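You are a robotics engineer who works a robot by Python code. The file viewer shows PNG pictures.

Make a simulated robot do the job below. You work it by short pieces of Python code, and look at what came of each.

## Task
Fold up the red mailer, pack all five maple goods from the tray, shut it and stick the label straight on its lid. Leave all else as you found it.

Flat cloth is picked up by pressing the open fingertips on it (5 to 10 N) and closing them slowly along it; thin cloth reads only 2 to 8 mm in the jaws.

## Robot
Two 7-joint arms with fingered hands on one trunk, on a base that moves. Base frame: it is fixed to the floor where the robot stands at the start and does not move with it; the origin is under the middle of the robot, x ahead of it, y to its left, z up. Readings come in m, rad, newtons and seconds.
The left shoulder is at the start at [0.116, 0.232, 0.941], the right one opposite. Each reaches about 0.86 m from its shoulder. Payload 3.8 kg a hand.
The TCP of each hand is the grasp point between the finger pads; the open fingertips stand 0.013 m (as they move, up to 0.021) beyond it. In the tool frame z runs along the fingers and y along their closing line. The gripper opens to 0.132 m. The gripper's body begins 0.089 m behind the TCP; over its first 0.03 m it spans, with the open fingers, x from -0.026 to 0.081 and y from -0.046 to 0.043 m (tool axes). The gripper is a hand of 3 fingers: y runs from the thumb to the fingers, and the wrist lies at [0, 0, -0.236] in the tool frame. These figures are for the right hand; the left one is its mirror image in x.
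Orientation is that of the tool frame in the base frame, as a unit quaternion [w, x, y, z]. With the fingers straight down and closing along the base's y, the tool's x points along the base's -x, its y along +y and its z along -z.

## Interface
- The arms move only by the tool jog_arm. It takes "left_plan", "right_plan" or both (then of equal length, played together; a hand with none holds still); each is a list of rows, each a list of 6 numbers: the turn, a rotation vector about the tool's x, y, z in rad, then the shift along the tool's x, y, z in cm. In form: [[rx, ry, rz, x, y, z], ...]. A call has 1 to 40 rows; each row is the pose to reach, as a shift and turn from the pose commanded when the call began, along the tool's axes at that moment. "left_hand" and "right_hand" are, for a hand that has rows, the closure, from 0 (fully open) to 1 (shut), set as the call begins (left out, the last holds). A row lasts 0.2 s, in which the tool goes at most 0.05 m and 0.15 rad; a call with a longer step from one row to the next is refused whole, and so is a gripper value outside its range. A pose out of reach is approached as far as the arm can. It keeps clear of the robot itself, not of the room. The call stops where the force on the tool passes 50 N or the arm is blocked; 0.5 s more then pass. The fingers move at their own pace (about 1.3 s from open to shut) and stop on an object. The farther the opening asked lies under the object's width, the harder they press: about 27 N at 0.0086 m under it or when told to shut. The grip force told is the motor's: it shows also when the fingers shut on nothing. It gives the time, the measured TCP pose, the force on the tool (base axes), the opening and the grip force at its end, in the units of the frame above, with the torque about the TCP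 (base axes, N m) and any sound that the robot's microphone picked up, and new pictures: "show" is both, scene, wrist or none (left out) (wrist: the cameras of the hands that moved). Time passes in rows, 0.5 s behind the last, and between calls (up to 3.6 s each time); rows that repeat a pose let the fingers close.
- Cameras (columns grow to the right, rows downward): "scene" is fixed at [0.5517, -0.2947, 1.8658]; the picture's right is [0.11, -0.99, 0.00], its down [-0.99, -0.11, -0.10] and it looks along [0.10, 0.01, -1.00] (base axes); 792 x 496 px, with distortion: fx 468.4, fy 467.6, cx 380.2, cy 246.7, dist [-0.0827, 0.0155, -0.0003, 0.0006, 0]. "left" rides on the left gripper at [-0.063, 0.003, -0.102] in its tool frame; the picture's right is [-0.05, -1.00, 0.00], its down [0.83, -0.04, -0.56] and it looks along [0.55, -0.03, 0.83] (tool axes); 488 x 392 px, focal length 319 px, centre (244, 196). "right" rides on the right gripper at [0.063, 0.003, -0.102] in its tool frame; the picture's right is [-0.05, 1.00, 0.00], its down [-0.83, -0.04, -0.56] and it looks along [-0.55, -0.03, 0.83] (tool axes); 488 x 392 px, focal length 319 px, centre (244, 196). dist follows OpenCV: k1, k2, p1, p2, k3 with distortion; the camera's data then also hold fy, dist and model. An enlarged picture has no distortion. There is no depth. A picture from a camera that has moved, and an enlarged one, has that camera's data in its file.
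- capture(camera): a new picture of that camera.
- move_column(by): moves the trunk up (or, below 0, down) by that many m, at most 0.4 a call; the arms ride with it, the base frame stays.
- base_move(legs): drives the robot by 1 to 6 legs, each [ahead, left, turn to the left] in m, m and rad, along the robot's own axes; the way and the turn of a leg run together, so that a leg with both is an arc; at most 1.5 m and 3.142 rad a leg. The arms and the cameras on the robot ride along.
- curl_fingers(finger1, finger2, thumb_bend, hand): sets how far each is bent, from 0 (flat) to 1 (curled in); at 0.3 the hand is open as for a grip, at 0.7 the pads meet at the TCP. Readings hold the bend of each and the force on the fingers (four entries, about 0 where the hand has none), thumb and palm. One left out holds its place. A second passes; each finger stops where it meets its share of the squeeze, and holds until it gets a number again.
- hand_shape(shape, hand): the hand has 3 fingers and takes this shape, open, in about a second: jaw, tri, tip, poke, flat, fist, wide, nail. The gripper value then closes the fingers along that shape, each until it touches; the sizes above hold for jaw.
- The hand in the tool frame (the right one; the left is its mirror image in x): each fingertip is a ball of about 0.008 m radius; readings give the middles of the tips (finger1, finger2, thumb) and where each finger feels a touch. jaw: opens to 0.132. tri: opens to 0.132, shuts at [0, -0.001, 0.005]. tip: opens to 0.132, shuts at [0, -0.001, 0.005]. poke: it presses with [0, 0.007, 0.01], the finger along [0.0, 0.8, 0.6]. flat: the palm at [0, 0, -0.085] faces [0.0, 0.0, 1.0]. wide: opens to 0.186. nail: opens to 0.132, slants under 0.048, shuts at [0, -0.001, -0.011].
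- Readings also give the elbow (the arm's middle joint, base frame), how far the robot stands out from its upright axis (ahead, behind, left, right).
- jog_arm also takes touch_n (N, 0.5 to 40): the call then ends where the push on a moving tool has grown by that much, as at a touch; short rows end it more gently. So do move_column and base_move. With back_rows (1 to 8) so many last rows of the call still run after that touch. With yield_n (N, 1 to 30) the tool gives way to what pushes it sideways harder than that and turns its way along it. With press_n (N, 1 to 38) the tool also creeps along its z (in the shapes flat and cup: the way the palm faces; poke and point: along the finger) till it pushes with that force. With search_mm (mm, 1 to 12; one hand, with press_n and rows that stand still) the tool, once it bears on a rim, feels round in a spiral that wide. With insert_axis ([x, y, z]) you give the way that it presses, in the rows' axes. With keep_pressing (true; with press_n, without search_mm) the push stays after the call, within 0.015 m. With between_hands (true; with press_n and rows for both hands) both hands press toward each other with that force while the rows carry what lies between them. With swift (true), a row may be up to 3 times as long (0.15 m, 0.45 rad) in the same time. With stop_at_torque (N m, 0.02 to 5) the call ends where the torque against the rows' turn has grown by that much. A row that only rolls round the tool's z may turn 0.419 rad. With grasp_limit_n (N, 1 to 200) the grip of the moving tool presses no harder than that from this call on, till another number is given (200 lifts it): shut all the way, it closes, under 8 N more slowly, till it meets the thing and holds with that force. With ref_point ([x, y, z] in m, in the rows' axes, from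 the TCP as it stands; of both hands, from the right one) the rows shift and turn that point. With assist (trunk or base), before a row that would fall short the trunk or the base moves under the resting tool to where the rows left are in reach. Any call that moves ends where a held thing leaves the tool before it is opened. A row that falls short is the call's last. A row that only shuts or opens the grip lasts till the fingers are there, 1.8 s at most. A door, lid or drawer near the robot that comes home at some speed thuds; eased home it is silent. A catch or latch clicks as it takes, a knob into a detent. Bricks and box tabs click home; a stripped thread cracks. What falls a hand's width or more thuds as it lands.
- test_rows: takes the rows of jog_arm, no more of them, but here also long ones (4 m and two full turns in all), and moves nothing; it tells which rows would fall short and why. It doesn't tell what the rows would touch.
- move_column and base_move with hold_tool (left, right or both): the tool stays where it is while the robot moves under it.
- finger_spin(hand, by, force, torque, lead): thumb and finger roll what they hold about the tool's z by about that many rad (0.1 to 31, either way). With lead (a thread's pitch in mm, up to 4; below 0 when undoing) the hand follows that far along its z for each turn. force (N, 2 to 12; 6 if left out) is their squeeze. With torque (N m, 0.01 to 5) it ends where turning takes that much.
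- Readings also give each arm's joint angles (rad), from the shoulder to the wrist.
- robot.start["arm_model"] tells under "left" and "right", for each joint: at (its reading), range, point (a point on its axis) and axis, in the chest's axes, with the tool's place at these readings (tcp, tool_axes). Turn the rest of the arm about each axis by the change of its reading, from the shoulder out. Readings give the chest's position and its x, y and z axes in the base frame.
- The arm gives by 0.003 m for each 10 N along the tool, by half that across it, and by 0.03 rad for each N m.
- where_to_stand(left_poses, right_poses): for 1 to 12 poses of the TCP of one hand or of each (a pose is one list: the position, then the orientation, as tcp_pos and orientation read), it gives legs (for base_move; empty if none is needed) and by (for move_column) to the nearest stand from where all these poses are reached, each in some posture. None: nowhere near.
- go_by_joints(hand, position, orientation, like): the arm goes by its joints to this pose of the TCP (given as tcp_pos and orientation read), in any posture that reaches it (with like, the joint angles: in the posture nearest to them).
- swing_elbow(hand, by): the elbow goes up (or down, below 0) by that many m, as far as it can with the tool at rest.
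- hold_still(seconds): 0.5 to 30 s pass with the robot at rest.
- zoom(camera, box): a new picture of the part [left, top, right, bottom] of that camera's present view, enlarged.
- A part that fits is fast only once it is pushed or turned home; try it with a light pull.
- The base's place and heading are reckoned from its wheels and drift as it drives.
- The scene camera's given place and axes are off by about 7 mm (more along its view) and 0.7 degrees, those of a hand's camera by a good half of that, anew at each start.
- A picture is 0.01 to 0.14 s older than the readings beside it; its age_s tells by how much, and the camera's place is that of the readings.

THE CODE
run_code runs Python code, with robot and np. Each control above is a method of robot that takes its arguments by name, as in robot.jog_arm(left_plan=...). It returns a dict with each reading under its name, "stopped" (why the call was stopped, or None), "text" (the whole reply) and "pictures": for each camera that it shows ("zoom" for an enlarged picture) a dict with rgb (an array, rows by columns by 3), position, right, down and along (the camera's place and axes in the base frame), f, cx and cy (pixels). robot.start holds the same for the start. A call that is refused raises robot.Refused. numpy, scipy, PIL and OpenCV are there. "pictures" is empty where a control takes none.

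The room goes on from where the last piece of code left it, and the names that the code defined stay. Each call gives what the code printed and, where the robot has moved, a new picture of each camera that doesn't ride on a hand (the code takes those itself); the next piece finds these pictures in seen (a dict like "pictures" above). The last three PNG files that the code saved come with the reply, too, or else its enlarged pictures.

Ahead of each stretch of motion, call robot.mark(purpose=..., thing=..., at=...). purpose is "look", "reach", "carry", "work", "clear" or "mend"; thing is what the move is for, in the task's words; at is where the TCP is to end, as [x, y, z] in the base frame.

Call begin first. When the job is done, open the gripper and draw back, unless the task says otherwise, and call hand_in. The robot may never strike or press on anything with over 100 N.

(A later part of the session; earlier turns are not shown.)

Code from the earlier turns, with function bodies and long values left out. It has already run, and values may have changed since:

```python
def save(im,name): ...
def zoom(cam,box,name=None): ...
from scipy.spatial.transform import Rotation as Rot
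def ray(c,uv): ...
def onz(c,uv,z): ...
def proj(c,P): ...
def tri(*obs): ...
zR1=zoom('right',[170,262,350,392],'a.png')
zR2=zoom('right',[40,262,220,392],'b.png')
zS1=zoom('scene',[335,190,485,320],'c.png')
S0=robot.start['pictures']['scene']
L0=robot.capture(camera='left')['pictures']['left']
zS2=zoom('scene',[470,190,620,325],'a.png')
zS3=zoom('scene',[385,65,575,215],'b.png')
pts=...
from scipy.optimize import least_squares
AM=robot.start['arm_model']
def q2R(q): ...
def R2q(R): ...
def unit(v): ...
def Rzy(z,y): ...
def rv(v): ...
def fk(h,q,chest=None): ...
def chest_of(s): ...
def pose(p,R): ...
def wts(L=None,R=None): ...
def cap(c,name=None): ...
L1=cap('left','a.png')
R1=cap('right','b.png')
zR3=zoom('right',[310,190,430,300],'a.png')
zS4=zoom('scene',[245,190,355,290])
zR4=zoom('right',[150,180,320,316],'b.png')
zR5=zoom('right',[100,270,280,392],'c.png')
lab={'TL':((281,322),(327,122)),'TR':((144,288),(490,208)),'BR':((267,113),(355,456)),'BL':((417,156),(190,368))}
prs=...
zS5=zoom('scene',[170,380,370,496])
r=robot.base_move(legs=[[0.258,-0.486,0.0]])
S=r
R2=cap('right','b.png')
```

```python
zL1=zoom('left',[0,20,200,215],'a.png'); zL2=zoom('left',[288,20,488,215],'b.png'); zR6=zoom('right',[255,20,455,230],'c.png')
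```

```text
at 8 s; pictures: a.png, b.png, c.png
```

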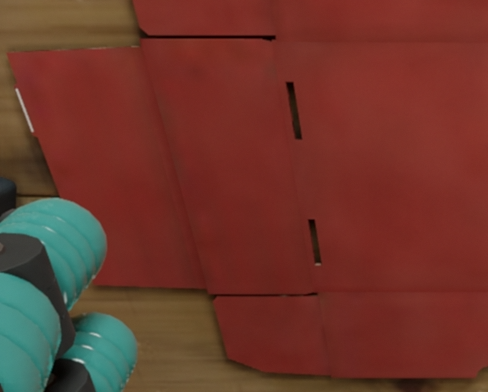

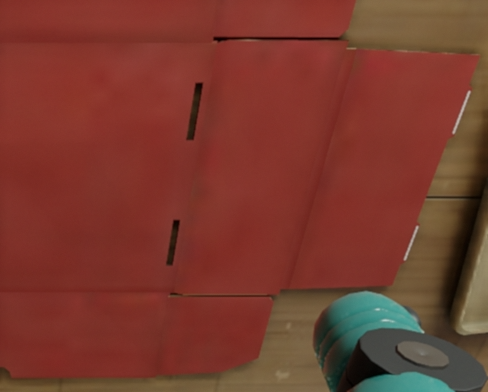

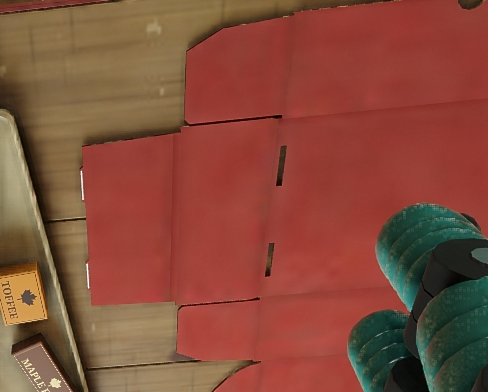

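```python
zR7=zoom('right',[140,110,290,265],'a.png'); zS6=zoom('scene',[595,150,705,290],'b.png'); zS7=zoom('scene',[660,295,760,360],'c.png')
```

```text
at 8 s; pictures: a.png, b.png, c.png
```

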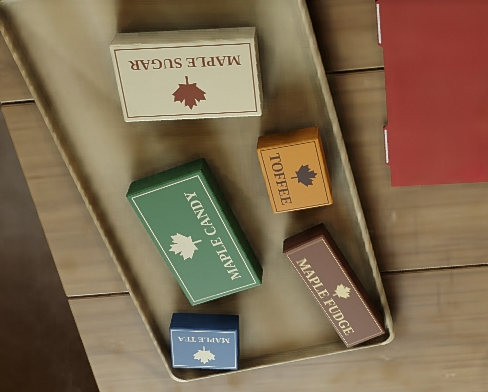

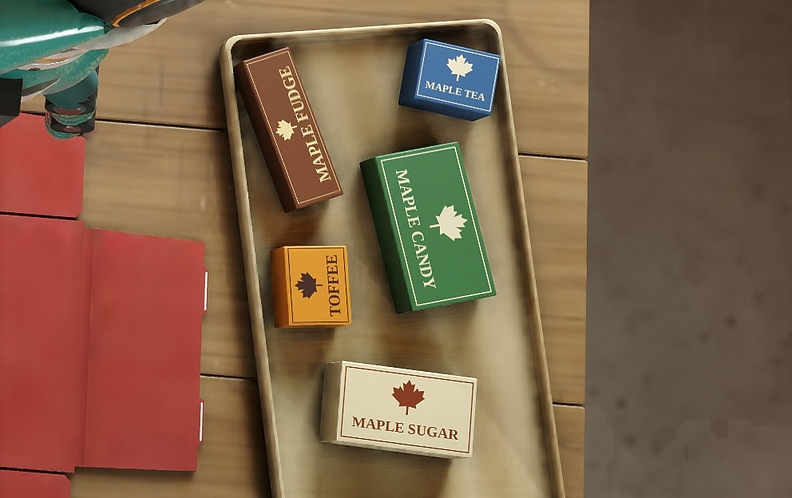

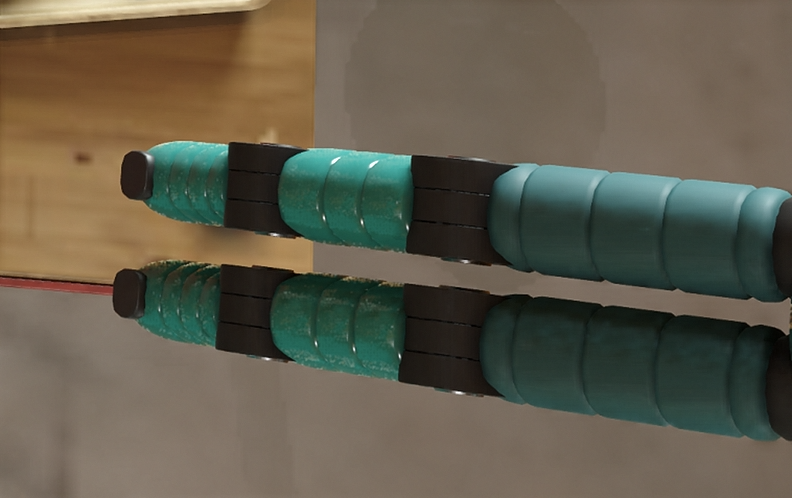

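```python
CAL={'scene':np.zeros(6),'left':np.zeros(6),'right':np.zeros(6),'odo':np.zeros(3)}
def fix(c,who,pre=False,cal=None):
    cal=cal or CAL
    e=cal[who]; A=np.c_[c['right'],c['down'],c['along']]
    p=np.array(c['position'])+A@e[:3]; A=A@rv(e[3:])
    if pre or who=='scene':
        o=cal['odo']; Ro=rv([0,0,o[2]]); c0=np.array([0.26,-0.48,0]); p=Ro@(p-c0)+c0+[o[0],o[1],0]; A=Ro@A
    d=dict(c); d.update(position=p,right=A[:,0],down=A[:,1],along=A[:,2]); return d
V={'S1':(zS1,'scene',0),'S2':(zS2,'scene',0),'S3':(zS3,'scene',0),'S4':(zS4,'scene',0),'S6':(zS6,'scene',0),'S7':(zS7,'scene',0),'S0':(S0,'scene',0),
'R1':(zR1,'right',1),'R2':(zR2,'right',1),'R3':(zR3,'right',1),'R4':(zR4,'right',1),'R5':(zR5,'right',1),'R6':(zR6,'right',0),'R7':(zR7,'right',0),'L1':(zL1,'left',0),'L2':(zL2,'left',0),'La':(L0,'left',1),'Lb':(L1,'left',1),'Ra':(R1,'right',1),'Rb':(R2,'right',0)}
# name: (plane flag, obs)
OBS={
'Lsn':(1,[('S1',(433,247)),('R1',(117.5,233)),('R4',(207.5,173.5)),('L1',(314.5,242.5))]),
'Lsf':(1,[('S1',(444,101.5)),('R1',(137,320)),('R4',(221.5,261)),('L1',(293.5,110.5)),('R5',(344,63.5))]),
'Lin':(1,[('S1',(152,280)),('R1',(427,181)),('R4',(443,122))]),
'Lif':(1,[('S1',(174,27)),('R1',(411,338)),('R4',(440,279)),('L1',(8,53))]),
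'Lear':(1,[('S1',(283,400)),('R1',(260,104)),('R4',(316,52)),('L1',(227,358))]),
'Rsn':(1,[('S2',(324,269.5)),('L2',(173.5,243)),('R6',(281.5,165.5))]),
'Rsf':(1,[('S2',(331,131.5)),('L2',(195,111)),('R6',(269.5,260)),('R2',(95.5,336.5)),('R5',(46,80))]),
'Rin':(1,[('S2',(583,343)),('R6',(83,146))]),
'Rif':(1,[('S2',(592,101)),('R6',(91,304)),('L2',(479,56)),('R7',(391,185)),('S6',(204,241))]),
'Rear':(1,[('S2',(447,436)),('R6',(187,51)),('L2',(258,358))]),
'Rearb':(1,[('S2',(406,452)),('R6',(223,28)),('L2',(224,373))]),
'dLa':(1,[('S3',(143,160)),('R5',(438,242))]),'dLb':(1,[('S3',(137,240)),('R5',(436,203))]),
'dRa':(1,[('S3',(650,202)),('R5',(61,260))]),'dRb':(1,[('S3',(647,280)),('R5',(43,222))]),
'labTL':(0,[('R3',(281,322)),('S4',(327,122))]),'labTR':(0,[('R3',(144,288)),('S4',(490,208))]),'labBR':(0,[('R3',(267,113)),('S4',(355,456))]),'labBL':(0,[('R3',(417,156)),('S4',(190,368))]),
'tcorner':(2,[('La',(241,106)),('Lb',(241.5,53)),('S0',(240.8,300.8))]),
'sug_leaf':(0,[('S6',(408,394)),('R7',(189,94))]),'can_leaf':(0,[('S6',(453,222)),('R7',(182,246))]),'tof_leaf':(0,[('S6',(306,285)),('R7',(305,176))]),'fud_leaf':(0,[('S6',(284,130)),('R7',(343,291))]),'tea_leaf':(0,[('S6',(460,66)),('R7',(204,357))]),
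}
tp=np.array(S['right_tcp_pos']); tR=q2R(S['right_orientation']); ft=np.array(S['right_fingertips'])
KNOWN=[('S7',(135,175),tp+tR@(ft[1]+[0,0.009,0.002])),('S7',(127,293),tp+tR@(ft[0]+[0,0.009,0.002]))]
names=list(OBS)
def ba(zprior=None):
    P0=np.array([tri(*[(V[v][0],uv) for v,uv in OBS[n][1]])[0] for n in names])
    def unpack(x): return {'scene':x[:6],'left':x[6:12],'right':x[12:18],'odo':x[18:21]},x[21],x[22:].reshape(-1,3)
    def res(x):
        cal,z,P=unpack(x); out=[]
        out+=list(cal['scene'][:3]/[.005,.005,.008])+list(cal['scene'][3:]/.008)
        for h in('left','right'): out+=list(cal[h][:3]/.0025)+list(cal[h][3:]/.005)
        out+=list(cal['odo']/[.006,.006,.01])
        C={k:fix(c,w,pre,cal) for k,(c,w,pre) in V.items()}
        for n,p in zip(names,P):
            fl,ob=OBS[n]
            if fl==1: out.append((p[2]-z)/.0004)
            if fl==2: out.append((p[2]-z+0.003)/.001)
            for v,uv in ob:
                c=C[v]; sig=1.5+c['f']*0.001
                out+=list((proj(c,p)[0]-uv)/sig)
        for v,uv,p in KNOWN: out+=list((proj(C[v],p)[0]-uv)/12)
        if zprior: out.append((z-zprior)/0.001)
        return np.array(out)
    s=least_squares(res,np.r_[np.zeros(21),0.875,P0.ravel()],x_scale=0.01)
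    cal,z,P=unpack(s.x); cov=np.linalg.inv(s.jac.T@s.jac)
    print('cost',s.cost,'z',z,'sd',np.sqrt(cov[21,21]),'sd pt',np.sqrt(np.diag(cov)[22:25])); print(cal)
    return cal,z,dict(zip(names,P))
cal,Zm,PT=ba(); CAL.update(cal)
for k,v in PT.items(): print(k,v)
```

```text
cost 8.869181948546697 z 0.8664142517699434 sd 0.002233183815987184 sd pt [0.0022 0.0022 0.0023]
{'scene': array([-0.0002, -0.0026, -0.0069,  0.0045,  0.0052, -0.0019]), 'left': array([ 0.0016,  0.0012, -0.0017,  0.0043,  0.002 ,  0.0022]), 'right': array([ 0.0027, -0.0023,  0.0027,  0.0052,  0.0005, -0.0032]), 'odo': array([ 0.0023, -0.0018,  0.0011])}
Lsn [ 0.6502 -0.3768  0.8664]
Lsf [ 0.734  -0.3741  0.8664]
Lin [ 0.6139 -0.2205  0.8664]
Lif [ 0.7594 -0.216   0.8665]
Lear [ 0.5549 -0.3017  0.8664]
Rsn [ 0.6579 -0.6101  0.8664]
Rsf [ 0.7419 -0.6073  0.8664]
Rin [ 0.6319 -0.7675  0.8664]
Rif [ 0.7778 -0.7628  0.8664]
Rear [ 0.5683 -0.691   0.8664]
Rearb [ 0.555  -0.6675  0.8665]
dLa [ 0.9682 -0.3068  0.8664]
dLb [ 0.9109 -0.3082  0.8664]
dRa [ 0.9794 -0.6584  0.8664]
dRb [ 0.9231 -0.6602  0.8664]
labTL [ 0.6935 -0.0925  0.9404]
labTR [ 0.6663 -0.1636  0.9401]
labBR [ 0.5603 -0.1223  0.9391]
labBL [ 0.5876 -0.0511  0.94  ]
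tcorner [ 0.5083 -0.0015  0.8633]
sug_leaf [ 0.6929 -0.8855  0.8874]
can_leaf [ 0.8039 -0.9073  0.888 ]
tof_leaf [ 0.7547 -0.8195  0.8862]
fud_leaf [ 0.8515 -0.7997  0.8855]
tea_leaf [ 0.9044 -0.9061  0.8894]
at 8 s; pictures: none, as the robot has not moved
```

```python
def mframe(Lsn,Lsf,Rsn,Rsf):
    c=(Lsn+Lsf+Rsn+Rsf)/4; v=unit(((Lsn+Lsf)-(Rsn+Rsf))*[1,1,0]); u=np.cross(v,[0,0,1]); return c,np.c_[u,v,[0,0,1]]
MC,MR=mframe(PT['Lsn'],PT['Lsf'],PT['Rsn'],PT['Rsf']); print(MC,np.degrees(np.arctan2(MR[1,0],MR[0,0])))
for k,(c,uv) in pts.items():
    p=onz(fix(c,'scene'),uv,Zm); print(k,p[:2],'  uv',(MR.T@(p-MC))[:2])
```

```text
[ 0.696  -0.4921  0.8664] 1.907702767529284
L inner near [ 0.6136 -0.2207]   uv [-0.0733  0.274 ]
L inner far [ 0.7593 -0.2156]   uv [0.0725 0.2742]
L inner hinge near [ 0.6135 -0.2935]   uv [-0.0759  0.2012]
L outer near [ 0.6089 -0.298 ]   uv [-0.0806  0.1968]
L outer far [ 0.7695 -0.2929]   uv [0.0801 0.1966]
L base near [ 0.6111 -0.3722]   uv [-0.0808  0.1226]
L base far [ 0.7721 -0.3665]   uv [0.0803 0.1229]
L slot near [ 0.6504 -0.3766]   uv [-0.0417  0.1169]
L slot far [ 0.7344 -0.374 ]   uv [0.0423 0.1167]
L front top [ 0.5406 -0.3764]   uv [-0.1515  0.1208]
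L ear a [ 0.555  -0.3019]   uv [-0.1345  0.1947]
L ear b [ 0.5434 -0.3281]   uv [-0.147   0.1689]
L ear c [ 0.6029 -0.3004]   uv [-0.0867  0.1946]
notch [ 0.5543 -0.4963]   uv [-0.1417  0.0005]
R inner near [ 0.6317 -0.7673]   uv [-0.0734 -0.273 ]
R inner far [ 0.7783 -0.7629]   uv [ 0.0733 -0.2735]
R inner hinge near [ 0.6261 -0.697 ]   uv [-0.0767 -0.2025]
R outer near [ 0.6218 -0.6914]   uv [-0.0807 -0.1967]
R outer far [ 0.783 -0.686]   uv [ 0.0805 -0.1967]
R base near [ 0.6193 -0.6173]   uv [-0.0808 -0.1226]
R base far [ 0.7805 -0.6113]   uv [ 0.0805 -0.122 ]
R slot near [ 0.6581 -0.6099]   uv [-0.0417 -0.1165]
R slot far [ 0.7418 -0.6072]   uv [ 0.042  -0.1166]
R front top [ 0.5486 -0.6177]   uv [-0.1515 -0.1207]
R ear a [ 0.5676 -0.6907]   uv [-0.1349 -0.1942]
R ear b [ 0.5554 -0.6672]   uv [-0.1463 -0.1703]
back top L [ 0.844  -0.3671]   uv [0.1521 0.12  ]
back top R [ 0.8522 -0.6069]   uv [ 0.1523 -0.12  ]
lid hinge L [ 0.845  -0.3753]   uv [0.1528 0.1118]
lid hinge R [ 0.8535 -0.6   ]   uv [ 0.1539 -0.1131]
lid front L [ 0.9995 -0.3696]   uv [0.3074 0.1123]
lid front R [ 1.0069 -0.5937]   uv [ 0.3073 -0.1119]
tuck L [ 1.0002 -0.3758]   uv [0.3079 0.106 ]
tuck R [ 1.0078 -0.5894]   uv [ 0.3084 -0.1077]
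tuck tip L [ 1.0667 -0.3887]   uv [0.374 0.091]
tuck tip R [ 1.0737 -0.5672]   uv [ 0.3751 -0.0876]
dust L a [ 0.9682 -0.3067]   uv [0.2783 0.1762]
dust L b [ 0.911  -0.3088]   uv [0.221 0.176]
dust L c [ 0.9922 -0.369 ]   uv [0.3001 0.1131]
dust R a [ 0.9791 -0.6585]   uv [ 0.2774 -0.1757]
dust R b [ 0.9235 -0.6606]   uv [ 0.2218 -0.176 ]
dust R c [ 0.9998 -0.5949]   uv [ 0.3002 -0.1129]
bear L [ 0.8206 -0.2926]   uv [0.1312 0.1952]
bear L2 [ 0.7741 -0.2951]   uv [0.0846 0.1942]
bear R [ 0.8371 -0.6822]   uv [ 0.1347 -0.1947]
bear R2 [ 0.7872 -0.6838]   uv [ 0.0848 -0.1947]
table FL [ 0.5053 -0.0044]   uv [-0.1743  0.4937]
table FR [ 0.5455 -1.0169]   uv [-0.1679 -0.5196]
table BR [ 1.1818 -0.9968]   uv [ 0.4688 -0.5206]
table B [ 1.1521 -0.29  ]   uv [0.4626 0.1868]
table edge [ 0.5271 -0.3711]   uv [-0.1648  0.1265]
table edge2 [ 0.5269 -0.5471]   uv [-0.1708 -0.0494]
card FL [0.9448 0.0074]   uv [0.2653 0.4909]
card FR [ 0.9563 -0.2884]   uv [0.2669 0.1949]
tray a [ 0.9179 -0.7677]   uv [ 0.2126 -0.2829]
tray b [ 0.5988 -0.8241]   uv [-0.1082 -0.3287]
tray c [ 0.6282 -1.0001]   uv [-0.0846 -0.5055]
tray d [ 0.9494 -0.9506]   uv [ 0.238  -0.4667]
at 8 s; pictures: none, as the robot has not moved
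```

```python
from scipy.spatial.transform import Slerp
ZT=Zm-0.003
def W(u,v,h): return np.array([MC[0],MC[1],ZT])+MR@np.array([u,v,h])
def UV(p): return MR.T@(np.array(p)-np.array([MC[0],MC[1],ZT]))
def D(u,v,w): return MR@np.array([u,v,w],float)
def cur(h): return np.array(S[h+'_tcp_pos']),q2R(S[h+'_orientation'])
def ang(Ra,Rb): return np.linalg.norm(Rot.from_matrix(Ra.T@Rb).as_rotvec())
def ik(h,p,R,q0=None,w=0.02):
    q0=np.array(S[h+'_joint angles'] if q0 is None else q0); lo,hi=np.array(AM[h]['range']).T; ch=chest_of(S)
    mid=(lo+hi)/2
    def f(q):
        a,b,_=fk(h,q,ch); return np.r_[(a-p)*30,Rot.from_matrix(R.T@b).as_rotvec()*8,w*(q-q0),0.03*((q-mid)/(hi-mid))**5]
    s=least_squares(f,np.clip(q0,lo+.01,hi-.01),bounds=(lo,hi)); a,b,P=fk(h,s.x,ch)
    return s.x,round(float(np.linalg.norm(a-p)),4),round(float(ang(b,R)),3),P[3]
def ikpath(h,poses,q0=None):
    q=q0; out=[]
    for p,R in poses:
        q,e,a,el=ik(h,p,R,q); out.append((q,e,a,el))
    return out
def dense(wps,n=40,smooth=0.0):
    """wps: list of (p,R) -> dense poses; corners rounded by smoothing"""
    P=[];Q=[]
    for (a,Ra),(b,Rb) in zip(wps[:-1],wps[1:]):
        L=max(np.linalg.norm(np.array(b)-a)/0.002,ang(Ra,Rb)/0.006,1); k=int(np.ceil(L)); t=np.arange(k)/k
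        P+=list(np.array(a)+np.outer(t,np.array(b)-a)); Q+=list(Slerp([0,1],Rot.from_matrix([Ra,Rb]))(t).as_quat())
    P.append(np.array(wps[-1][0],float)); Q.append(Rot.from_matrix(wps[-1][1]).as_quat()); P=np.array(P); Q=np.array(Q)
    for i in range(1,len(Q)):
        if Q[i]@Q[i-1]<0: Q[i]*=-1
    k=int(smooth/0.002)
    if k>0:
        X=np.c_[P,Q]; X=np.vstack([np.repeat(X[:1],2*k,0),X,np.repeat(X[-1:],2*k,0)]); ker=np.hanning(2*k+3)[1:-1]; ker/=ker.sum()
        X=np.array([np.convolve(X[:,j],ker,'valid') for j in range(7)]).T; P=X[:,:3]; Q=X[:,3:]/np.linalg.norm(X[:,3:],axis=1)[:,None]
    return P,Rot.from_quat(Q)
def timed(wps,v=0.04,w=0.125,n=None,smooth=0.0,ease=True):
    P,Q=dense(wps,smooth=smooth)
    ds=np.maximum(np.linalg.norm(np.diff(P,axis=0),axis=1)/v,(Q[:-1].inv()*Q[1:]).magnitude()/w)+1e-9; s=np.r_[0,np.cumsum(ds)]
    m=max(1,int(np.ceil(s[-1]+(1.2 if ease and s[-1]>1.5 else 0))))
    if n: m=max(n,m)
    wt=np.ones(m)
    if ease and m>=4: wt[0]=wt[-1]=0.45; wt[1]=wt[-2]=0.9
    t=np.cumsum(wt)/wt.sum()*s[-1]; t[-1]=s[-1]
    return [(np.array([np.interp(x,s,P[:,j]) for j in range(3)]),r) for x,r in zip(t,Slerp(s,Q)(np.clip(t,0,s[-1])).as_matrix())]
CMD={}
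def base(h): return CMD.get(h) or cur(h)
def rows(h,poses):
    p0,R0=base(h); return [[float(x) for x in np.r_[Rot.from_matrix(R0.T@R).as_rotvec(),100*R0.T@(p-p0)]] for p,R in poses]
def tips(h,s=None):
    s=s or S; return np.array(s[h+'_tcp_pos'])+np.array(s[h+'_fingertips'])@q2R(s[h+'_orientation']).T
def rep(hs=('left','right')):
    print('t',S['time_s'],'stopped',S['stopped'])
    for l in S['text'].split('\n'):
        if not any(l.startswith(k) for k in ('time_s','left_','right_','trunk tr','robot x','stands','chest')): print('  >',l)
        elif any(k in l for k in ('touch','mean')): print('  >',l)
    for h in hs:
        print(h,'uvh',UV(S[h+'_tcp_pos']),'F',MR.T@np.array(S[h+'_ft_force']).round(1),'T',S[h+'_torque'],'w',S[h+'_grip_width'],'gf',S[h+'_grip_force'],'ff',S[h+'_finger forces'],'q',S[h+'_joint angles'])
        print('    tips',np.array([UV(t) for t in tips(h)]).round(4).tolist())
def jog(L=None,R=None,quiet=False,**kw):
    global S
    pl={}
    n=max(len(x) for x in (L,R) if x)
    for h,x in (('left',L),('right',R)):
        if x: x=list(x)+[x[-1]]*(n-len(x)); kw[h+'_plan']=rows(h,x); pl[h]=x
    S=robot.jog_arm(**kw)
    for h,x in pl.items():
        if S['stopped'] or 'press_n' in kw or 'yield_n' in kw or np.linalg.norm(np.array(S[h+'_tcp_pos'])-x[-1][0])>0.008: CMD.pop(h,None)
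        else: CMD[h]=x[-1]
    if not quiet: rep(tuple(pl))
    return S
def plan(h,wps,**k): return timed([base(h)]+list(wps),**k)
def test(h,poses):
    r=robot.test_rows(**{h+'_plan':rows(h,poses)}); print(h,'test:',r['text'][:600])
def HR(yaw,tu=0,tv=0):
    """yaw: tool y from +v, degrees ccw; tu,tv: fingers lean toward +u,+v in degrees"""
    R=MR@rv([0,0,np.radians(yaw)])@Rzy([0,0,-1],[0,1,0]); z=unit(D(np.tan(np.radians(tu)),np.tan(np.radians(tv)),-1))
    a=np.cross([0,0,-1],z); s=np.linalg.norm(a)
    return R if s<1e-9 else rv(a/s*np.arctan2(s,-z[2]))@R
for nm,h,wp in (('Lhold+','left',[(W(0,0.04,0.15),HR(90,0,-10)),(W(0,0.07,0.016),HR(150,0,-20)),(W(0,0.28,0.02),HR(180,0,-15))]),('Lhold-','left',[(W(0,0.04,0.15),HR(-90,0,-10)),(W(0,0.07,0.016),HR(-150,0,-20)),(W(0,0.28,0.02),HR(180,0,-15))]),
  ('Rthumb','right',[(W(-0.14,-0.08,0.02),HR(-90,12,0)),(W(0.19,-0.15,0.02),HR(-45,10,10)),(W(0,-0.26,0.02),HR(0,0,12))]),('Rfing','right',[(W(-0.14,-0.08,0.02),HR(90,12,0)),(W(0.19,-0.15,0.02),HR(135,10,10)),(W(0,-0.26,0.02),HR(180,0,12))])):
    q=None; a=cur(h)
    for b in wp:
        o=ikpath(h,timed([a,b],v=0.1,w=0.4,ease=False),q); q=o[-1][0]; a=b; print(nm,*o[-1])
```

```text
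Lhold+ [ 2.2788  0.9888 -1.5857  1.8893 -1.123   1.2442  1.3593] 0.0 0.0 [ 0.5977 -0.1297  1.2806]
Lhold+ [ 1.9825  1.1038 -1.6959  2.0428 -1.4004  0.8686  2.3719] 0.0 0.0 [ 0.5976 -0.0765  1.2045]
Lhold+ [ 1.86    1.6231 -1.6863  2.0712 -1.2671  1.0327  2.3439] 0.0 0.0 [0.4724 0.0354 1.2099]
Lhold- [ 2.1298  0.9779 -1.3889  1.8883 -1.2154  1.3672 -1.7281] 0.0 0.0 [ 0.6103 -0.1238  1.2459]
Lhold- [ 1.7229  1.0958 -1.3661  2.0422 -1.5134  1.0765 -2.8352] 0.0 0.0 [ 0.596  -0.0614  1.1472]
Lhold- [ 2.4946  1.341  -2.5656  2.3627 -1.967   0.5772 -3.002 ] 0.0562 0.28 [ 0.518  -0.0313  1.2928]
Rthumb [-1.1519  2.5656  1.5402  2.5133  1.3521 -1.2078  1.7617] 0.0306 0.095 [ 0.5302 -0.915   1.2112]
Rthumb [-1.1519  2.5656  1.3877  1.585   1.8198 -0.8185 -0.0677] 0.0758 0.189 [ 0.5303 -0.9166  1.207 ]
Rthumb [-0.863   2.3964  0.9693  1.8087  2.1193 -0.9492 -1.0268] 0.0 0.0 [ 0.4833 -0.9479  1.2493]
Rfing [-1.1519  2.5656  1.5404  2.5131  1.3522 -1.2078 -1.38  ] 0.0307 0.095 [ 0.5302 -0.915   1.2112]
Rfing [-1.1519  2.5656  1.3964  1.6637  1.6621 -0.8121 -3.002 ] 0.0751 0.216 [ 0.5303 -0.9165  1.2072]
Rfing [-0.3928  2.5656  0.2081  2.2736  1.0549 -0.1856 -3.002 ] 0.0495 0.35 [ 0.473  -0.9045  1.3196]
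at 8 s; pictures: none, as the robot has not moved
```

```python
zS8=zoom('scene',[380,65,580,215])
for uv in [(647,280),(632,310),(612,338),(590,357),(570,366),(561,367)]:
    print(UV(onz(fix(zS3,'scene'),uv,Zm)))
RH1=HR(180,25,-10)
pl=plan('left',[(W(0.02,0.02,0.16),HR(90,12,-5)),(W(-0.02,0.03,0.028),RH1)],smooth=0.04,w=0.14)
print(len(pl)); test('left',pl)
o=ikpath('left',pl); print(o[-1])
```

```text
[ 0.2218 -0.176   0.003 ]
[ 0.1998 -0.1666  0.003 ]
[ 0.179  -0.1538  0.003 ]
[ 0.1644 -0.1393  0.003 ]
[ 0.157 -0.126  0.003]
[ 0.1558 -0.1198  0.003 ]
25
left test: every row is in reach
left fingertips at the last pose, as now bent (base frame): [[0.667, -0.537, 0.894], [0.688, -0.536, 0.904], [0.677, -0.389, 0.876]]
(array([ 1.156 ,  0.4926, -0.7246,  2.2796, -2.4585,  2.0071,  3.002 ]), 0.0055, 0.024, array([ 0.5776, -0.1731,  0.9343]))
at 8 s; pictures: scene, 058_zoom.png
```

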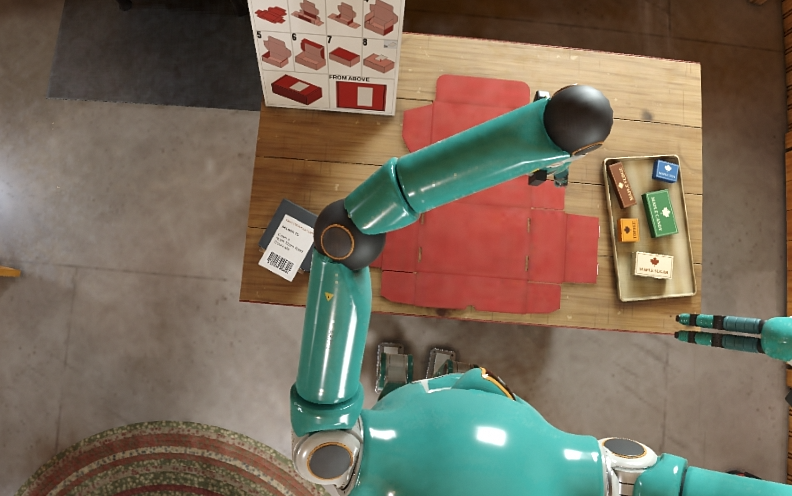

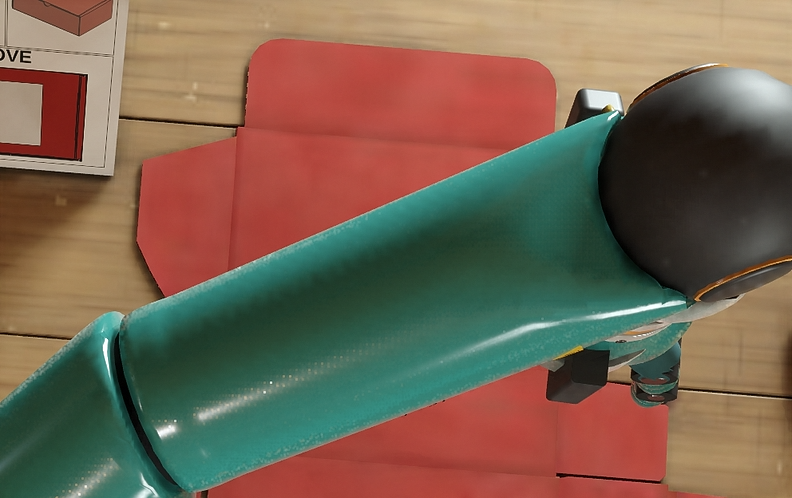

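```python
robot.mark(purpose='reach',thing='red mailer (hold its base)',at=list(map(float,W(-0.02,0.03,0.016))))
pl=plan('left',[(W(-0.02,0.03,0.10),RH1)],w=0.14)
jog(L=pl,left_hand=1.0,grasp_limit_n=12); print(S['left_elbow'],S['chest position'])
L3=cap('left','a.png')
```

```text
t 13.7 stopped None
  > left joints allow a turn about the tool's z of: [0.349, -5.934]
left uvh [-0.0191  0.0296  0.1   ] F [ 0.6263  0.7796 -0.4   ] T [-0.01, -0.02, -0.03] w 0.0 gf 11.7 ff [0.1, 0.0, 0.0, 0.0, 0.1, 0.0] q [2.086, 0.915, -1.461, 2.304, -1.857, 1.346, -2.745]
    tips [[-0.0275, 0.0239, 0.0918], [-0.0065, 0.0257, 0.1009], [-0.017, 0.0357, 0.095]]
[0.6213, -0.1412, 1.234] [0.2807, -0.4809, 1.1293]
at 14 s; pictures: scene, a.png
```

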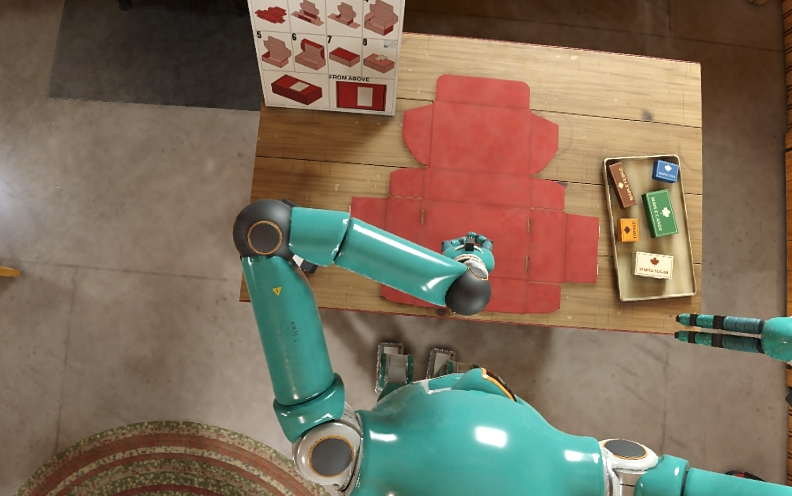

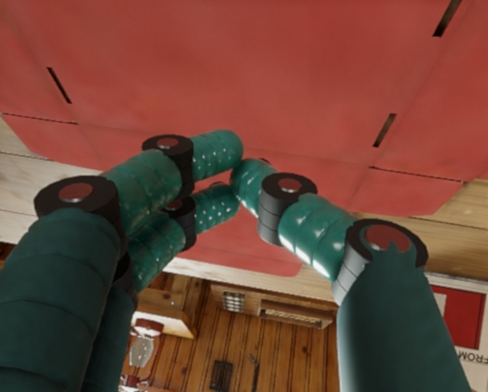

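```python
pl=plan('left',[(W(-0.02,0.03,0.035),RH1)],v=0.03)
jog(L=pl,quiet=True)
jog(L=plan('left',[(W(-0.02,0.03,0.005),RH1)],v=0.003,ease=False),touch_n=3)
print(S['left_elbow'],tips('left'))
```

```text
t 17.0 stopped stopped in row 8 (left hand): the force on the tool changed by as much as was asked; the commanded pose now lies on the row's line, as far along as the tool got
  > left joints allow a turn about the tool's z of: [1.396, -6.283]
  > stopped in row 8 (left hand): the force on the tool changed by as much as was asked; the commanded pose now lies on the row's line, as far along as the tool got
left uvh [-0.02    0.0305  0.0183] F [-0.9062 -0.1699  1.3   ] T [0.0, 0.01, -0.02] w 0.0 gf 11.7 ff [0.0, 0.0, 0.0, 0.0, 0.0, 0.0] q [1.941, 0.836, -1.595, 2.297, -2.117, 1.304, -2.649]
    tips [[-0.0293, 0.0292, 0.0099], [-0.0076, 0.0284, 0.0206], [-0.0184, 0.034, 0.0151]]
[0.636, -0.146, 1.1796] [[ 0.6658 -0.4639  0.8733]
 [ 0.6874 -0.4639  0.884 ]
 [ 0.6764 -0.4587  0.8786]]
at 17 s; pictures: scene
```

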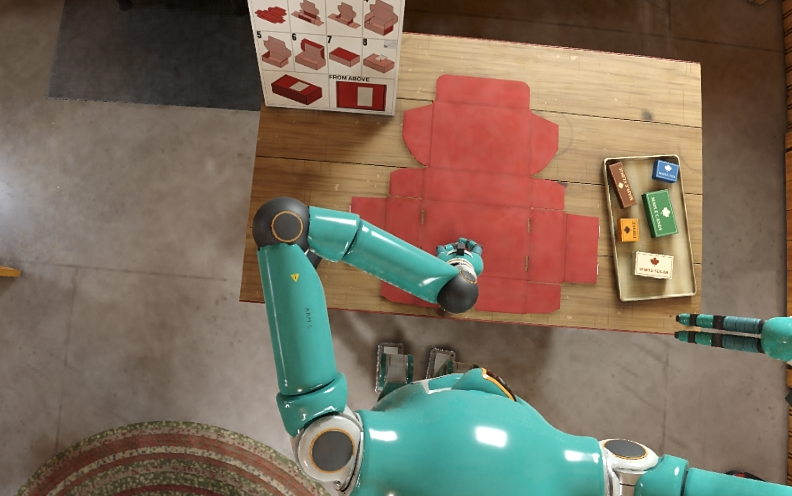

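```python
def hold(h,n=14,k=5):
    p,R=base(h); ax=[float(x) for x in R.T@np.array([0,0,-1.])]
    return jog(**{h[0].upper():[(p,R)]*k},press_n=n,keep_pressing=True,insert_axis=ax)
robot.mark(purpose='work',thing='red mailer (hold its base)',at=list(map(float,W(-0.02,0.03,0.016))))
try: hold('left')
except robot.Refused as e: print('refused',e)
```

```text
t 18.2 stopped None
  > left_mean force: [-0.17, -0.82, 10.51]
  > left_touch: [[-0.0124, -0.0024, 0.0087], -, -]
  > right_mean force: [0.27, -0.06, 0.0]
  > left joints allow a turn about the tool's z of: [1.396, -6.283]
left uvh [-0.0197  0.0284  0.0172] F [-0.0366 -1.0994 13.6   ] T [-0.04, 0.13, 0.03] w 0.0 gf 12.0 ff [19.5, 0.1, 0.1, 0.0, 0.0, 0.1] q [1.934, 0.834, -1.595, 2.295, -2.129, 1.299, -2.648]
    tips [[-0.0292, 0.0267, 0.0106], [-0.0074, 0.0263, 0.0195], [-0.0182, 0.0319, 0.014]]
at 18 s; pictures: scene
```

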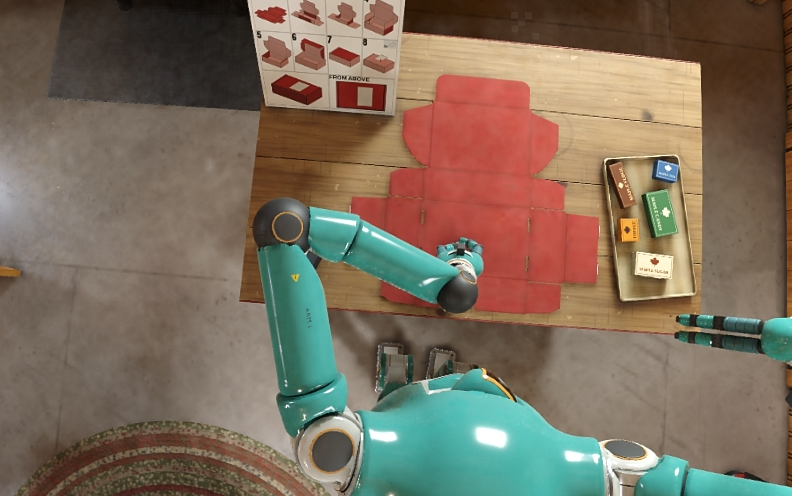

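```python
def nailR(yaw,tilt):
    d=np.array([-np.sin(np.radians(yaw)),np.cos(np.radians(yaw))]); t=np.tan(np.radians(tilt))*d
    return HR(yaw,np.degrees(np.arctan(t[0])),np.degrees(np.arctan(t[1])))
RN=nailR(-28,15); PN=W(0.205,-0.165,0.13)
for seed in ([1.9,0.9,-1.5,1.2,1.8,-1.4,0],[1.9,0.9,-1.5,1.2,-1.3,1.4,2.5],[1.9,0.9,-1.0,1.2,-1.3,1.4,-2.5],S['right_joint angles']):
    print(ik('right',PN,RN,seed))
```

```text
(array([ 1.9523,  0.9094, -1.3726,  1.0664,  1.8725, -1.4114, -0.5497]), 0.0, 0.0, array([ 0.6143, -0.8413,  1.1976]))
(array([ 2.0212,  0.9169, -1.5186,  1.0665, -1.1634,  1.3499,  2.5685]), 0.0, 0.0, array([ 0.6119, -0.8385,  1.2138]))
(array([ 1.9798,  1.0643, -1.4467,  1.6279, -1.57  ,  1.2076, -3.002 ]), 0.0527, 0.326, array([ 0.5895, -0.8818,  1.2137]))
(array([-1.1209,  2.5656,  1.5702,  1.4178,  1.9628, -1.0732, -0.4972]), 0.0661, 0.197, array([ 0.527 , -0.9129,  1.2227]))
at 18 s; pictures: none, as the robot has not moved
```

```python
robot.mark(purpose='reach',thing='red mailer (lid flap, to raise the back wall)',at=list(map(float,W(0.21,-0.155,0.012))))
S=robot.hand_shape(shape='nail',hand='right'); rep(); print(S['right_fingertips'],S['right_bend'])
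def goj(h,p,R,like=None):
    global S
    kw={'like':[float(x) for x in like]} if like is not None else {}
    S=robot.go_by_joints(hand=h,position=[float(x) for x in p],orientation=R2q(R),**kw); CMD[h]=(np.array(p),R); rep((h,)); print('elbow',S[h+'_elbow'])
try:
    goj('right',PN,RN,[1.95,0.91,-1.37,1.07,1.87,-1.41,-0.55])
except robot.Refused as e: print('refused',e)
R3=cap('right','a.png')
```

```text
t 19.1 stopped None
  > left_touch: [[-0.0137, -0.0021, 0.0097], -, -]
left uvh [-0.0197  0.0284  0.0172] F [-0.2265 -0.7929 12.3   ] T [-0.08, 0.12, 0.01] w 0.0 gf 12.3 ff [18.6, 0.1, 0.0, 0.1, 0.1, 0.0] q [1.934, 0.834, -1.595, 2.295, -2.131, 1.3, -2.648]
    tips [[-0.0292, 0.0267, 0.0106], [-0.0074, 0.0263, 0.0195], [-0.0182, 0.0319, 0.014]]
right uvh [-0.1512 -0.3057  0.3721] F [ 0.3964 -0.1133  0.3   ] T [0.0, -0.02, 0.01] w 0.132 gf 0.1 ff [0.0, 0.1, 0.1, 0.0, 0.0, 0.0] q [0.525, 2.328, 0.482, 1.772, 2.491, -1.913, -0.916]
    tips [[-0.159, -0.2315, 0.367], [-0.1356, -0.2322, 0.3679], [-0.1551, -0.3805, 0.3691]]
[[0.0113, 0.0737, 0.0051], [-0.0121, 0.0741, 0.0042], [0.0003, -0.0749, 0.003]] [0.3, 0.3, 0.3]
t 22.7 stopped None
  > left_touch: [[-0.0127, -0.0019, 0.0079], -, -]
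right uvh [ 0.2048 -0.1646  0.1301] F [ 0.4098  0.2865 -0.6   ] T [-0.04, -0.01, 0.02] w 0.132 gf 0.0 ff [0.0, 0.0, 0.0, 0.0, 0.0, 0.1] q [1.913, 0.902, -1.281, 1.07, 1.806, -1.454, -0.532]
    tips [[0.229, -0.0953, 0.1441], [0.2497, -0.1062, 0.1451], [0.1707, -0.2277, 0.108]]
elbow [0.6177, -0.8392, 1.1869]
at 23 s; pictures: scene, a.png
```

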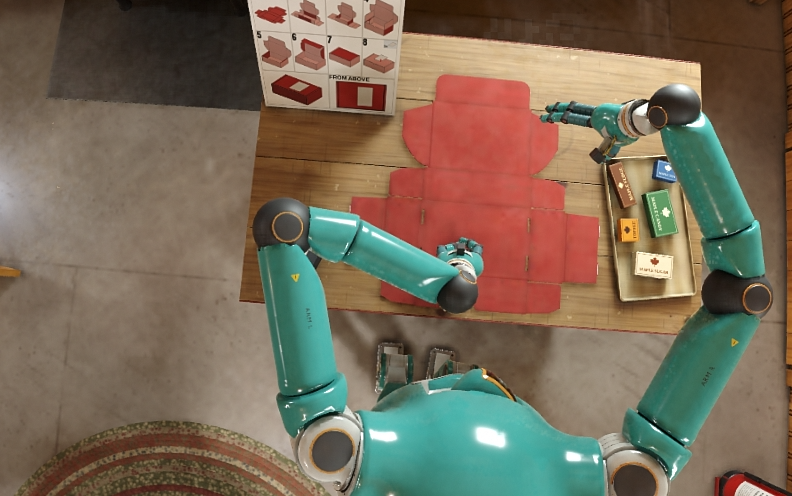

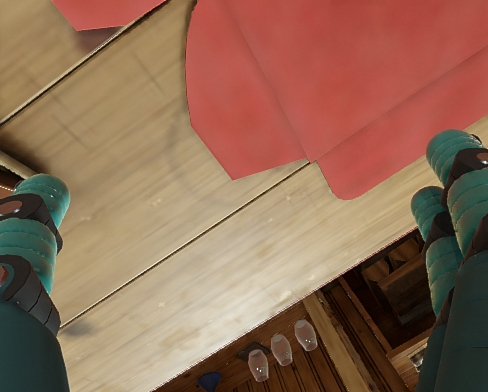

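```python
jog(R=plan('right',[(W(0.205,-0.165,0.04),RN)],v=0.02,n=7),right_hand=0.73); print(S['right_fingertips'],S['right_bend'])
R4=cap('right','a.png'); z1=zoom('right',[130,130,290,260],'b.png'); z2=zoom('scene',[510,100,620,200],'c.png')
```

```text
t 24.6 stopped None
  > left_touch: [[-0.013, -0.0019, 0.0079], -, -]
  > right joints allow a turn about the tool's z of: [3.84, -2.443]
right uvh [ 0.2032 -0.1659  0.0409] F [-0.3065 -0.1899  0.    ] T [0.01, 0.01, 0.0] w 0.0455 gf 0.1 ff [0.0, 0.0, 0.0, 0.0, 0.0, 0.1] q [1.773, 0.888, -1.312, 1.121, 1.756, -1.299, -0.534]
    tips [[0.203, -0.1408, 0.058], [0.2244, -0.1514, 0.0577], [0.1884, -0.1925, 0.0453]]
[[0.0119, 0.0257, -0.0108], [-0.0119, 0.0263, -0.0103], [0.0006, -0.0283, -0.0122]] [0.63, 0.63, 0.42]
at 25 s; pictures: scene, a.png, b.png, c.png
```

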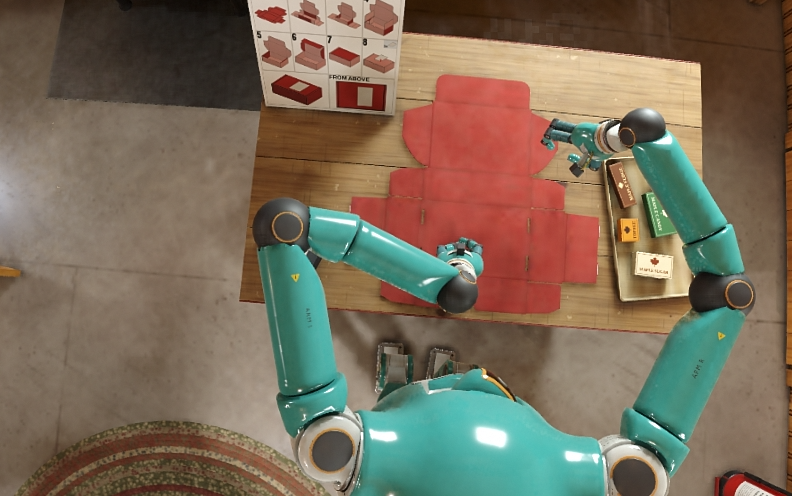

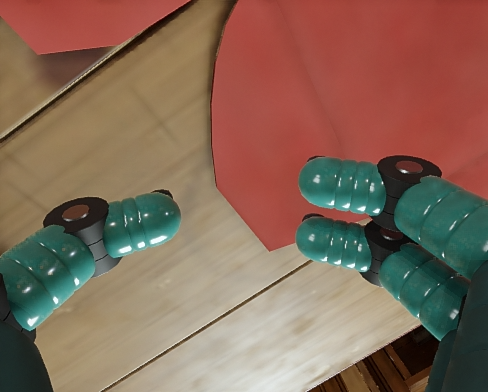

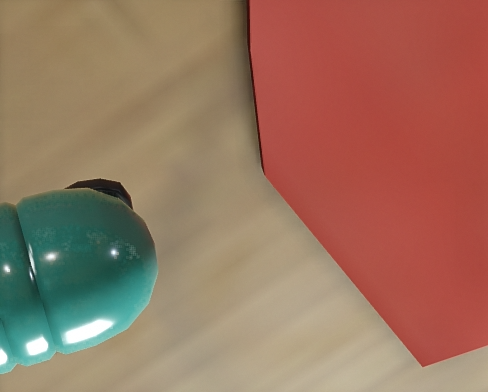

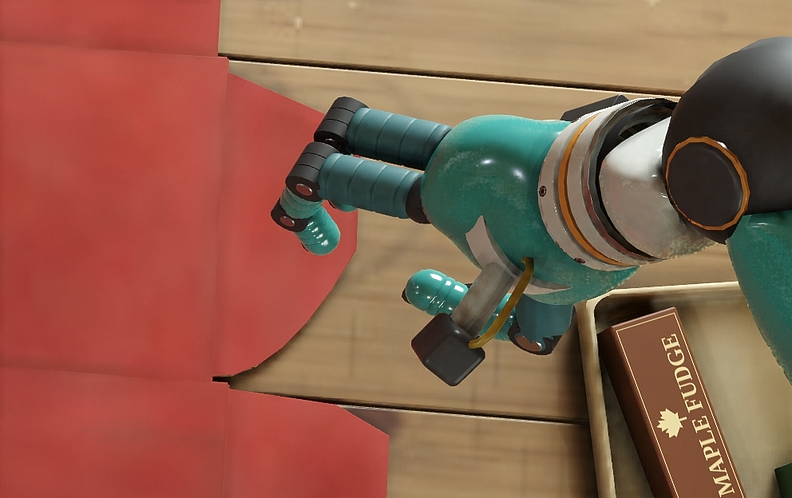

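```python
def intool(h,c,uv,x,s=None):
    s=s or S; p=np.array(s[h+'_tcp_pos']); R=q2R(s[h+'_orientation']); o,d=ray(fix(c,h),uv); o=R.T@(o-p); d=R.T@d
    return o+d*(x-o[0])/d[0]
print('tips proj',proj(fix(R4,'right'),tips('right')), proj(fix(z1,'right'),tips('right')))
for x in (0.009,0.0105,0.012): print('thumb DIP',intool('right',R4,(75,212),x),'f1 DIP',intool('right',R4,(409,166),x+0.011))
print('nail top corner',intool('right',z1,(120,182),0.005),intool('right',z1,(131,197),0.005),intool('right',z1,(80,182),0.005))
zS=fix(z2,'scene'); zr=fix(R4,'right'); p,R=cur('right')
for nm,a,b in (('f1 DIP',(289,217),(409,166)),):
    P,e=tri((zS,a),(zr,b)); print(nm,R.T@(P-p),e)
print('tips in scene',proj(zS,tips('right')))
a=zoom('right',[140,175,200,235])['rgb']; b=zoom('right',[285,145,345,205])['rgb']; save(np.hstack([a,b]),'a.png')
zoom('scene',[545,135,585,170],'b.png')
for uv in ((216,186),(211,110),(217,50),(269,250)): print(UV(onz(zr,uv,Zm)))
```

```text
tips proj [[316.7898 174.5386]
 [313.268  231.3128]
 [154.8538 212.5547]] [[565.9886 134.2859]
 [555.3689 305.4812]
 [ 77.6906 248.9187]]
thumb DIP [ 0.009  -0.0485 -0.022 ] f1 DIP [ 0.02    0.0479 -0.0223]
thumb DIP [ 0.0105 -0.047  -0.0241] f1 DIP [ 0.0215  0.0464 -0.025 ]
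thumb DIP [ 0.012  -0.0455 -0.0262] f1 DIP [ 0.023   0.0449 -0.0277]
nail top corner [ 0.005  -0.0241 -0.0054] [ 0.005  -0.0221 -0.0087] [ 0.005  -0.0288 -0.005 ]
f1 DIP [ 0.018   0.0494 -0.0199] [0.0006, 0.0006]
tips in scene [[323.2471 242.417 ]
 [349.166  197.3064]
 [427.8769 293.0636]]
[ 0.2185 -0.1778  0.003 ]
[ 0.1855 -0.1584  0.003 ]
[ 0.1672 -0.143   0.003 ]
[ 0.2763 -0.1776  0.003 ]
at 25 s; pictures: a.png, b.png
```

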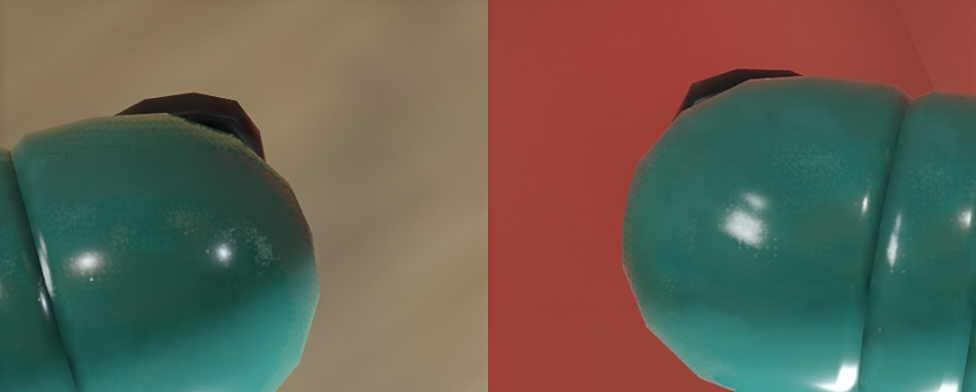

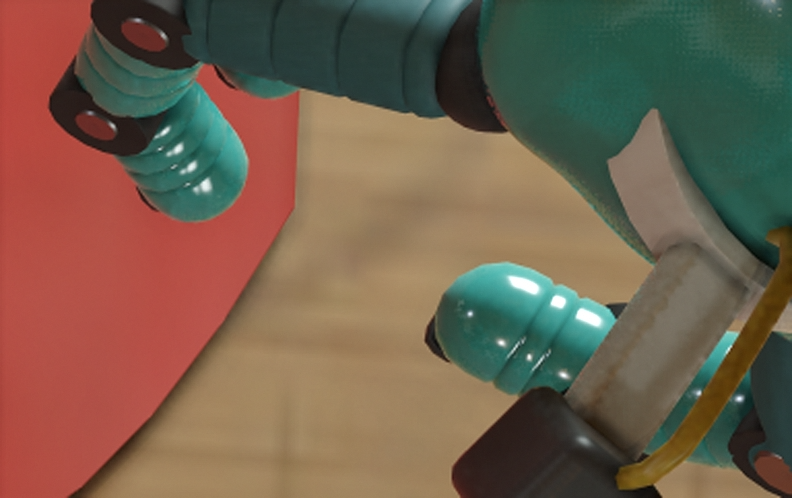

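```python
def at_tip(h,P,R,i=2):
    return (np.array(P)-R@np.array(S[h+'_fingertips'][i]),R)
RN=nailR(-30,10); dn=np.array([0.5,0.866])
e0=np.array([0.203,-0.1687])-0.012*dn
pl=plan('right',[at_tip('right',W(*e0,0.018),RN)],v=0.015)
pl+=timed([pl[-1],at_tip('right',W(*e0,0.002),RN)],v=0.002,ease=False)
jog(R=pl,touch_n=2.5); print(S['right_fingertips'])
R5=cap('right','a.png'); z1=zoom('right',[130,150,250,250],'b.png')
```

```text
t 28.5 stopped stopped in row 13 (right hand): the force on the tool changed by as much as was asked; the commanded pose now lies on the row's line, as far along as the tool got
  > left_touch: [[-0.0135, -0.002, 0.0078], -, -]
  > right_touch: [-, -, [0.0002, -0.0285, -0.0029]]
  > right joints allow a turn about the tool's z of: [3.491, -2.443]
  > stopped in row 13 (right hand): the force on the tool changed by as much as was asked; the commanded pose now lies on the row's line, as far along as the tool got
right uvh [ 0.2114 -0.1534 -0.0018] F [-0.683  0.523  0.7  ] T [-0.01, 0.02, 0.02] w 0.0352 gf 0.2 ff [0.0, 0.0, 0.0, 0.0, 0.4, 0.1] q [1.761, 0.756, -1.356, 0.984, 1.693, -1.309, -0.506]
    tips [[0.2126, -0.1268, 0.0129], [0.233, -0.1394, 0.0138], [0.1971, -0.178, 0.0058]]
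[[0.0122, 0.0258, -0.0104], [-0.0118, 0.0252, -0.0114], [0.0001, -0.0268, -0.0124]]
at 28 s; pictures: scene, a.png, b.png
```

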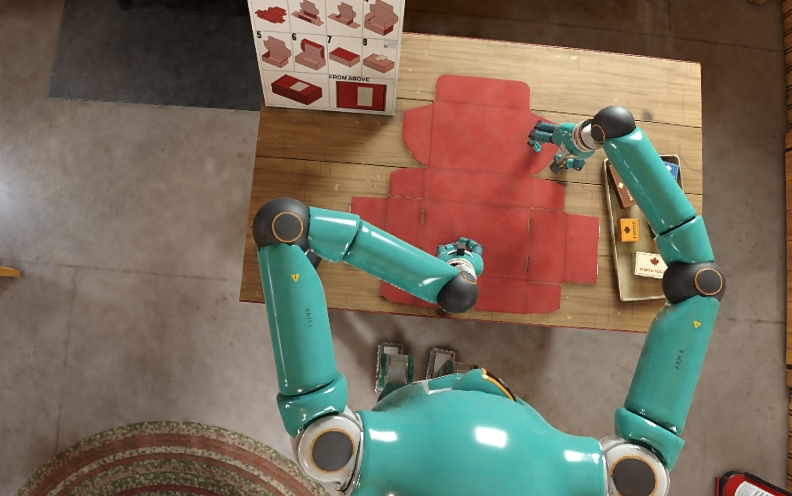

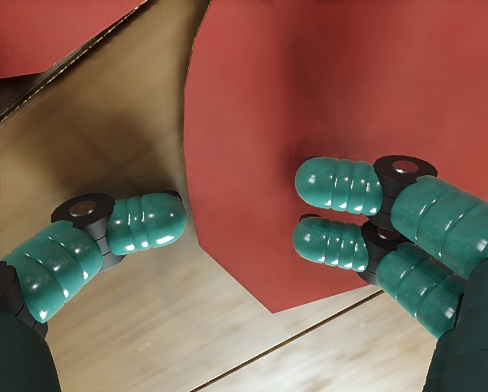

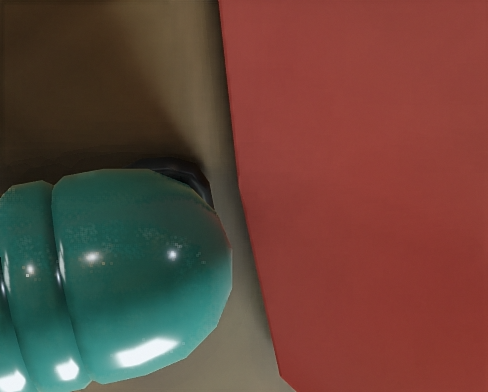

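```python
ZT=0.8603
cal,Zm,PT=ba(zprior=0.8635); CAL.update(cal); MC,MR=mframe(PT['Lsn'],PT['Lsf'],PT['Rsn'],PT['Rsf']); print(MC); Zm=ZT+0.003
robot.mark(purpose='work',thing='red mailer (nail under the lid flap)',at=list(map(float,W(0.22,-0.14,0.002))))
p,R=base('right'); pl=[(p+D(*dn,0)*0.0015*max(0,i-1),R) for i in range(1,14)]
jog(R=pl,press_n=3,insert_axis=[float(x) for x in R.T@[0,0,-1.]],touch_n=7); print(S['right_fingertips'])
R5=cap('right','a.png'); z1=zoom('right',[130,150,250,250],'b.png'); z2=zoom('scene',[510,100,620,200],'c.png')
```

```text
cost 9.578249291131538 z 0.8639862071567306 sd 0.0009129845922536826 sd pt [0.0022 0.0021 0.001 ]
{'scene': array([ 0.0007, -0.0032, -0.007 ,  0.0044,  0.0049, -0.0018]), 'left': array([ 0.0016,  0.0003, -0.0009,  0.0049,  0.002 ,  0.0019]), 'right': array([ 0.0022, -0.0033,  0.0039,  0.0052,  0.0003, -0.0033]), 'odo': array([ 0.0015, -0.0009,  0.0017])}
[ 0.6961 -0.492   0.864 ]
t 31.6 stopped None
  > left_touch: [[-0.0123, -0.0031, 0.0083], -, -]
  > right_touch: [-, -, [0.0002, -0.0244, -0.0033]]
  > right joints allow a turn about the tool's z of: [3.491, -2.443]
right uvh [ 0.219  -0.1404  0.0014] F [-1.4869 -2.5513  3.    ] T [-0.07, 0.01, 0.05] w 0.0354 gf 0.0 ff [0.0, 0.0, 0.0, 0.0, 4.7, 0.1] q [1.773, 0.693, -1.349, 0.897, 1.689, -1.323, -0.527]
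    tips [[0.2204, -0.1138, 0.016], [0.2407, -0.1265, 0.0169], [0.2045, -0.1649, 0.009]]
[[0.0122, 0.0258, -0.0104], [-0.0118, 0.0252, -0.0114], [0.0001, -0.0268, -0.0124]]
at 32 s; pictures: scene, a.png, b.png, c.png
```

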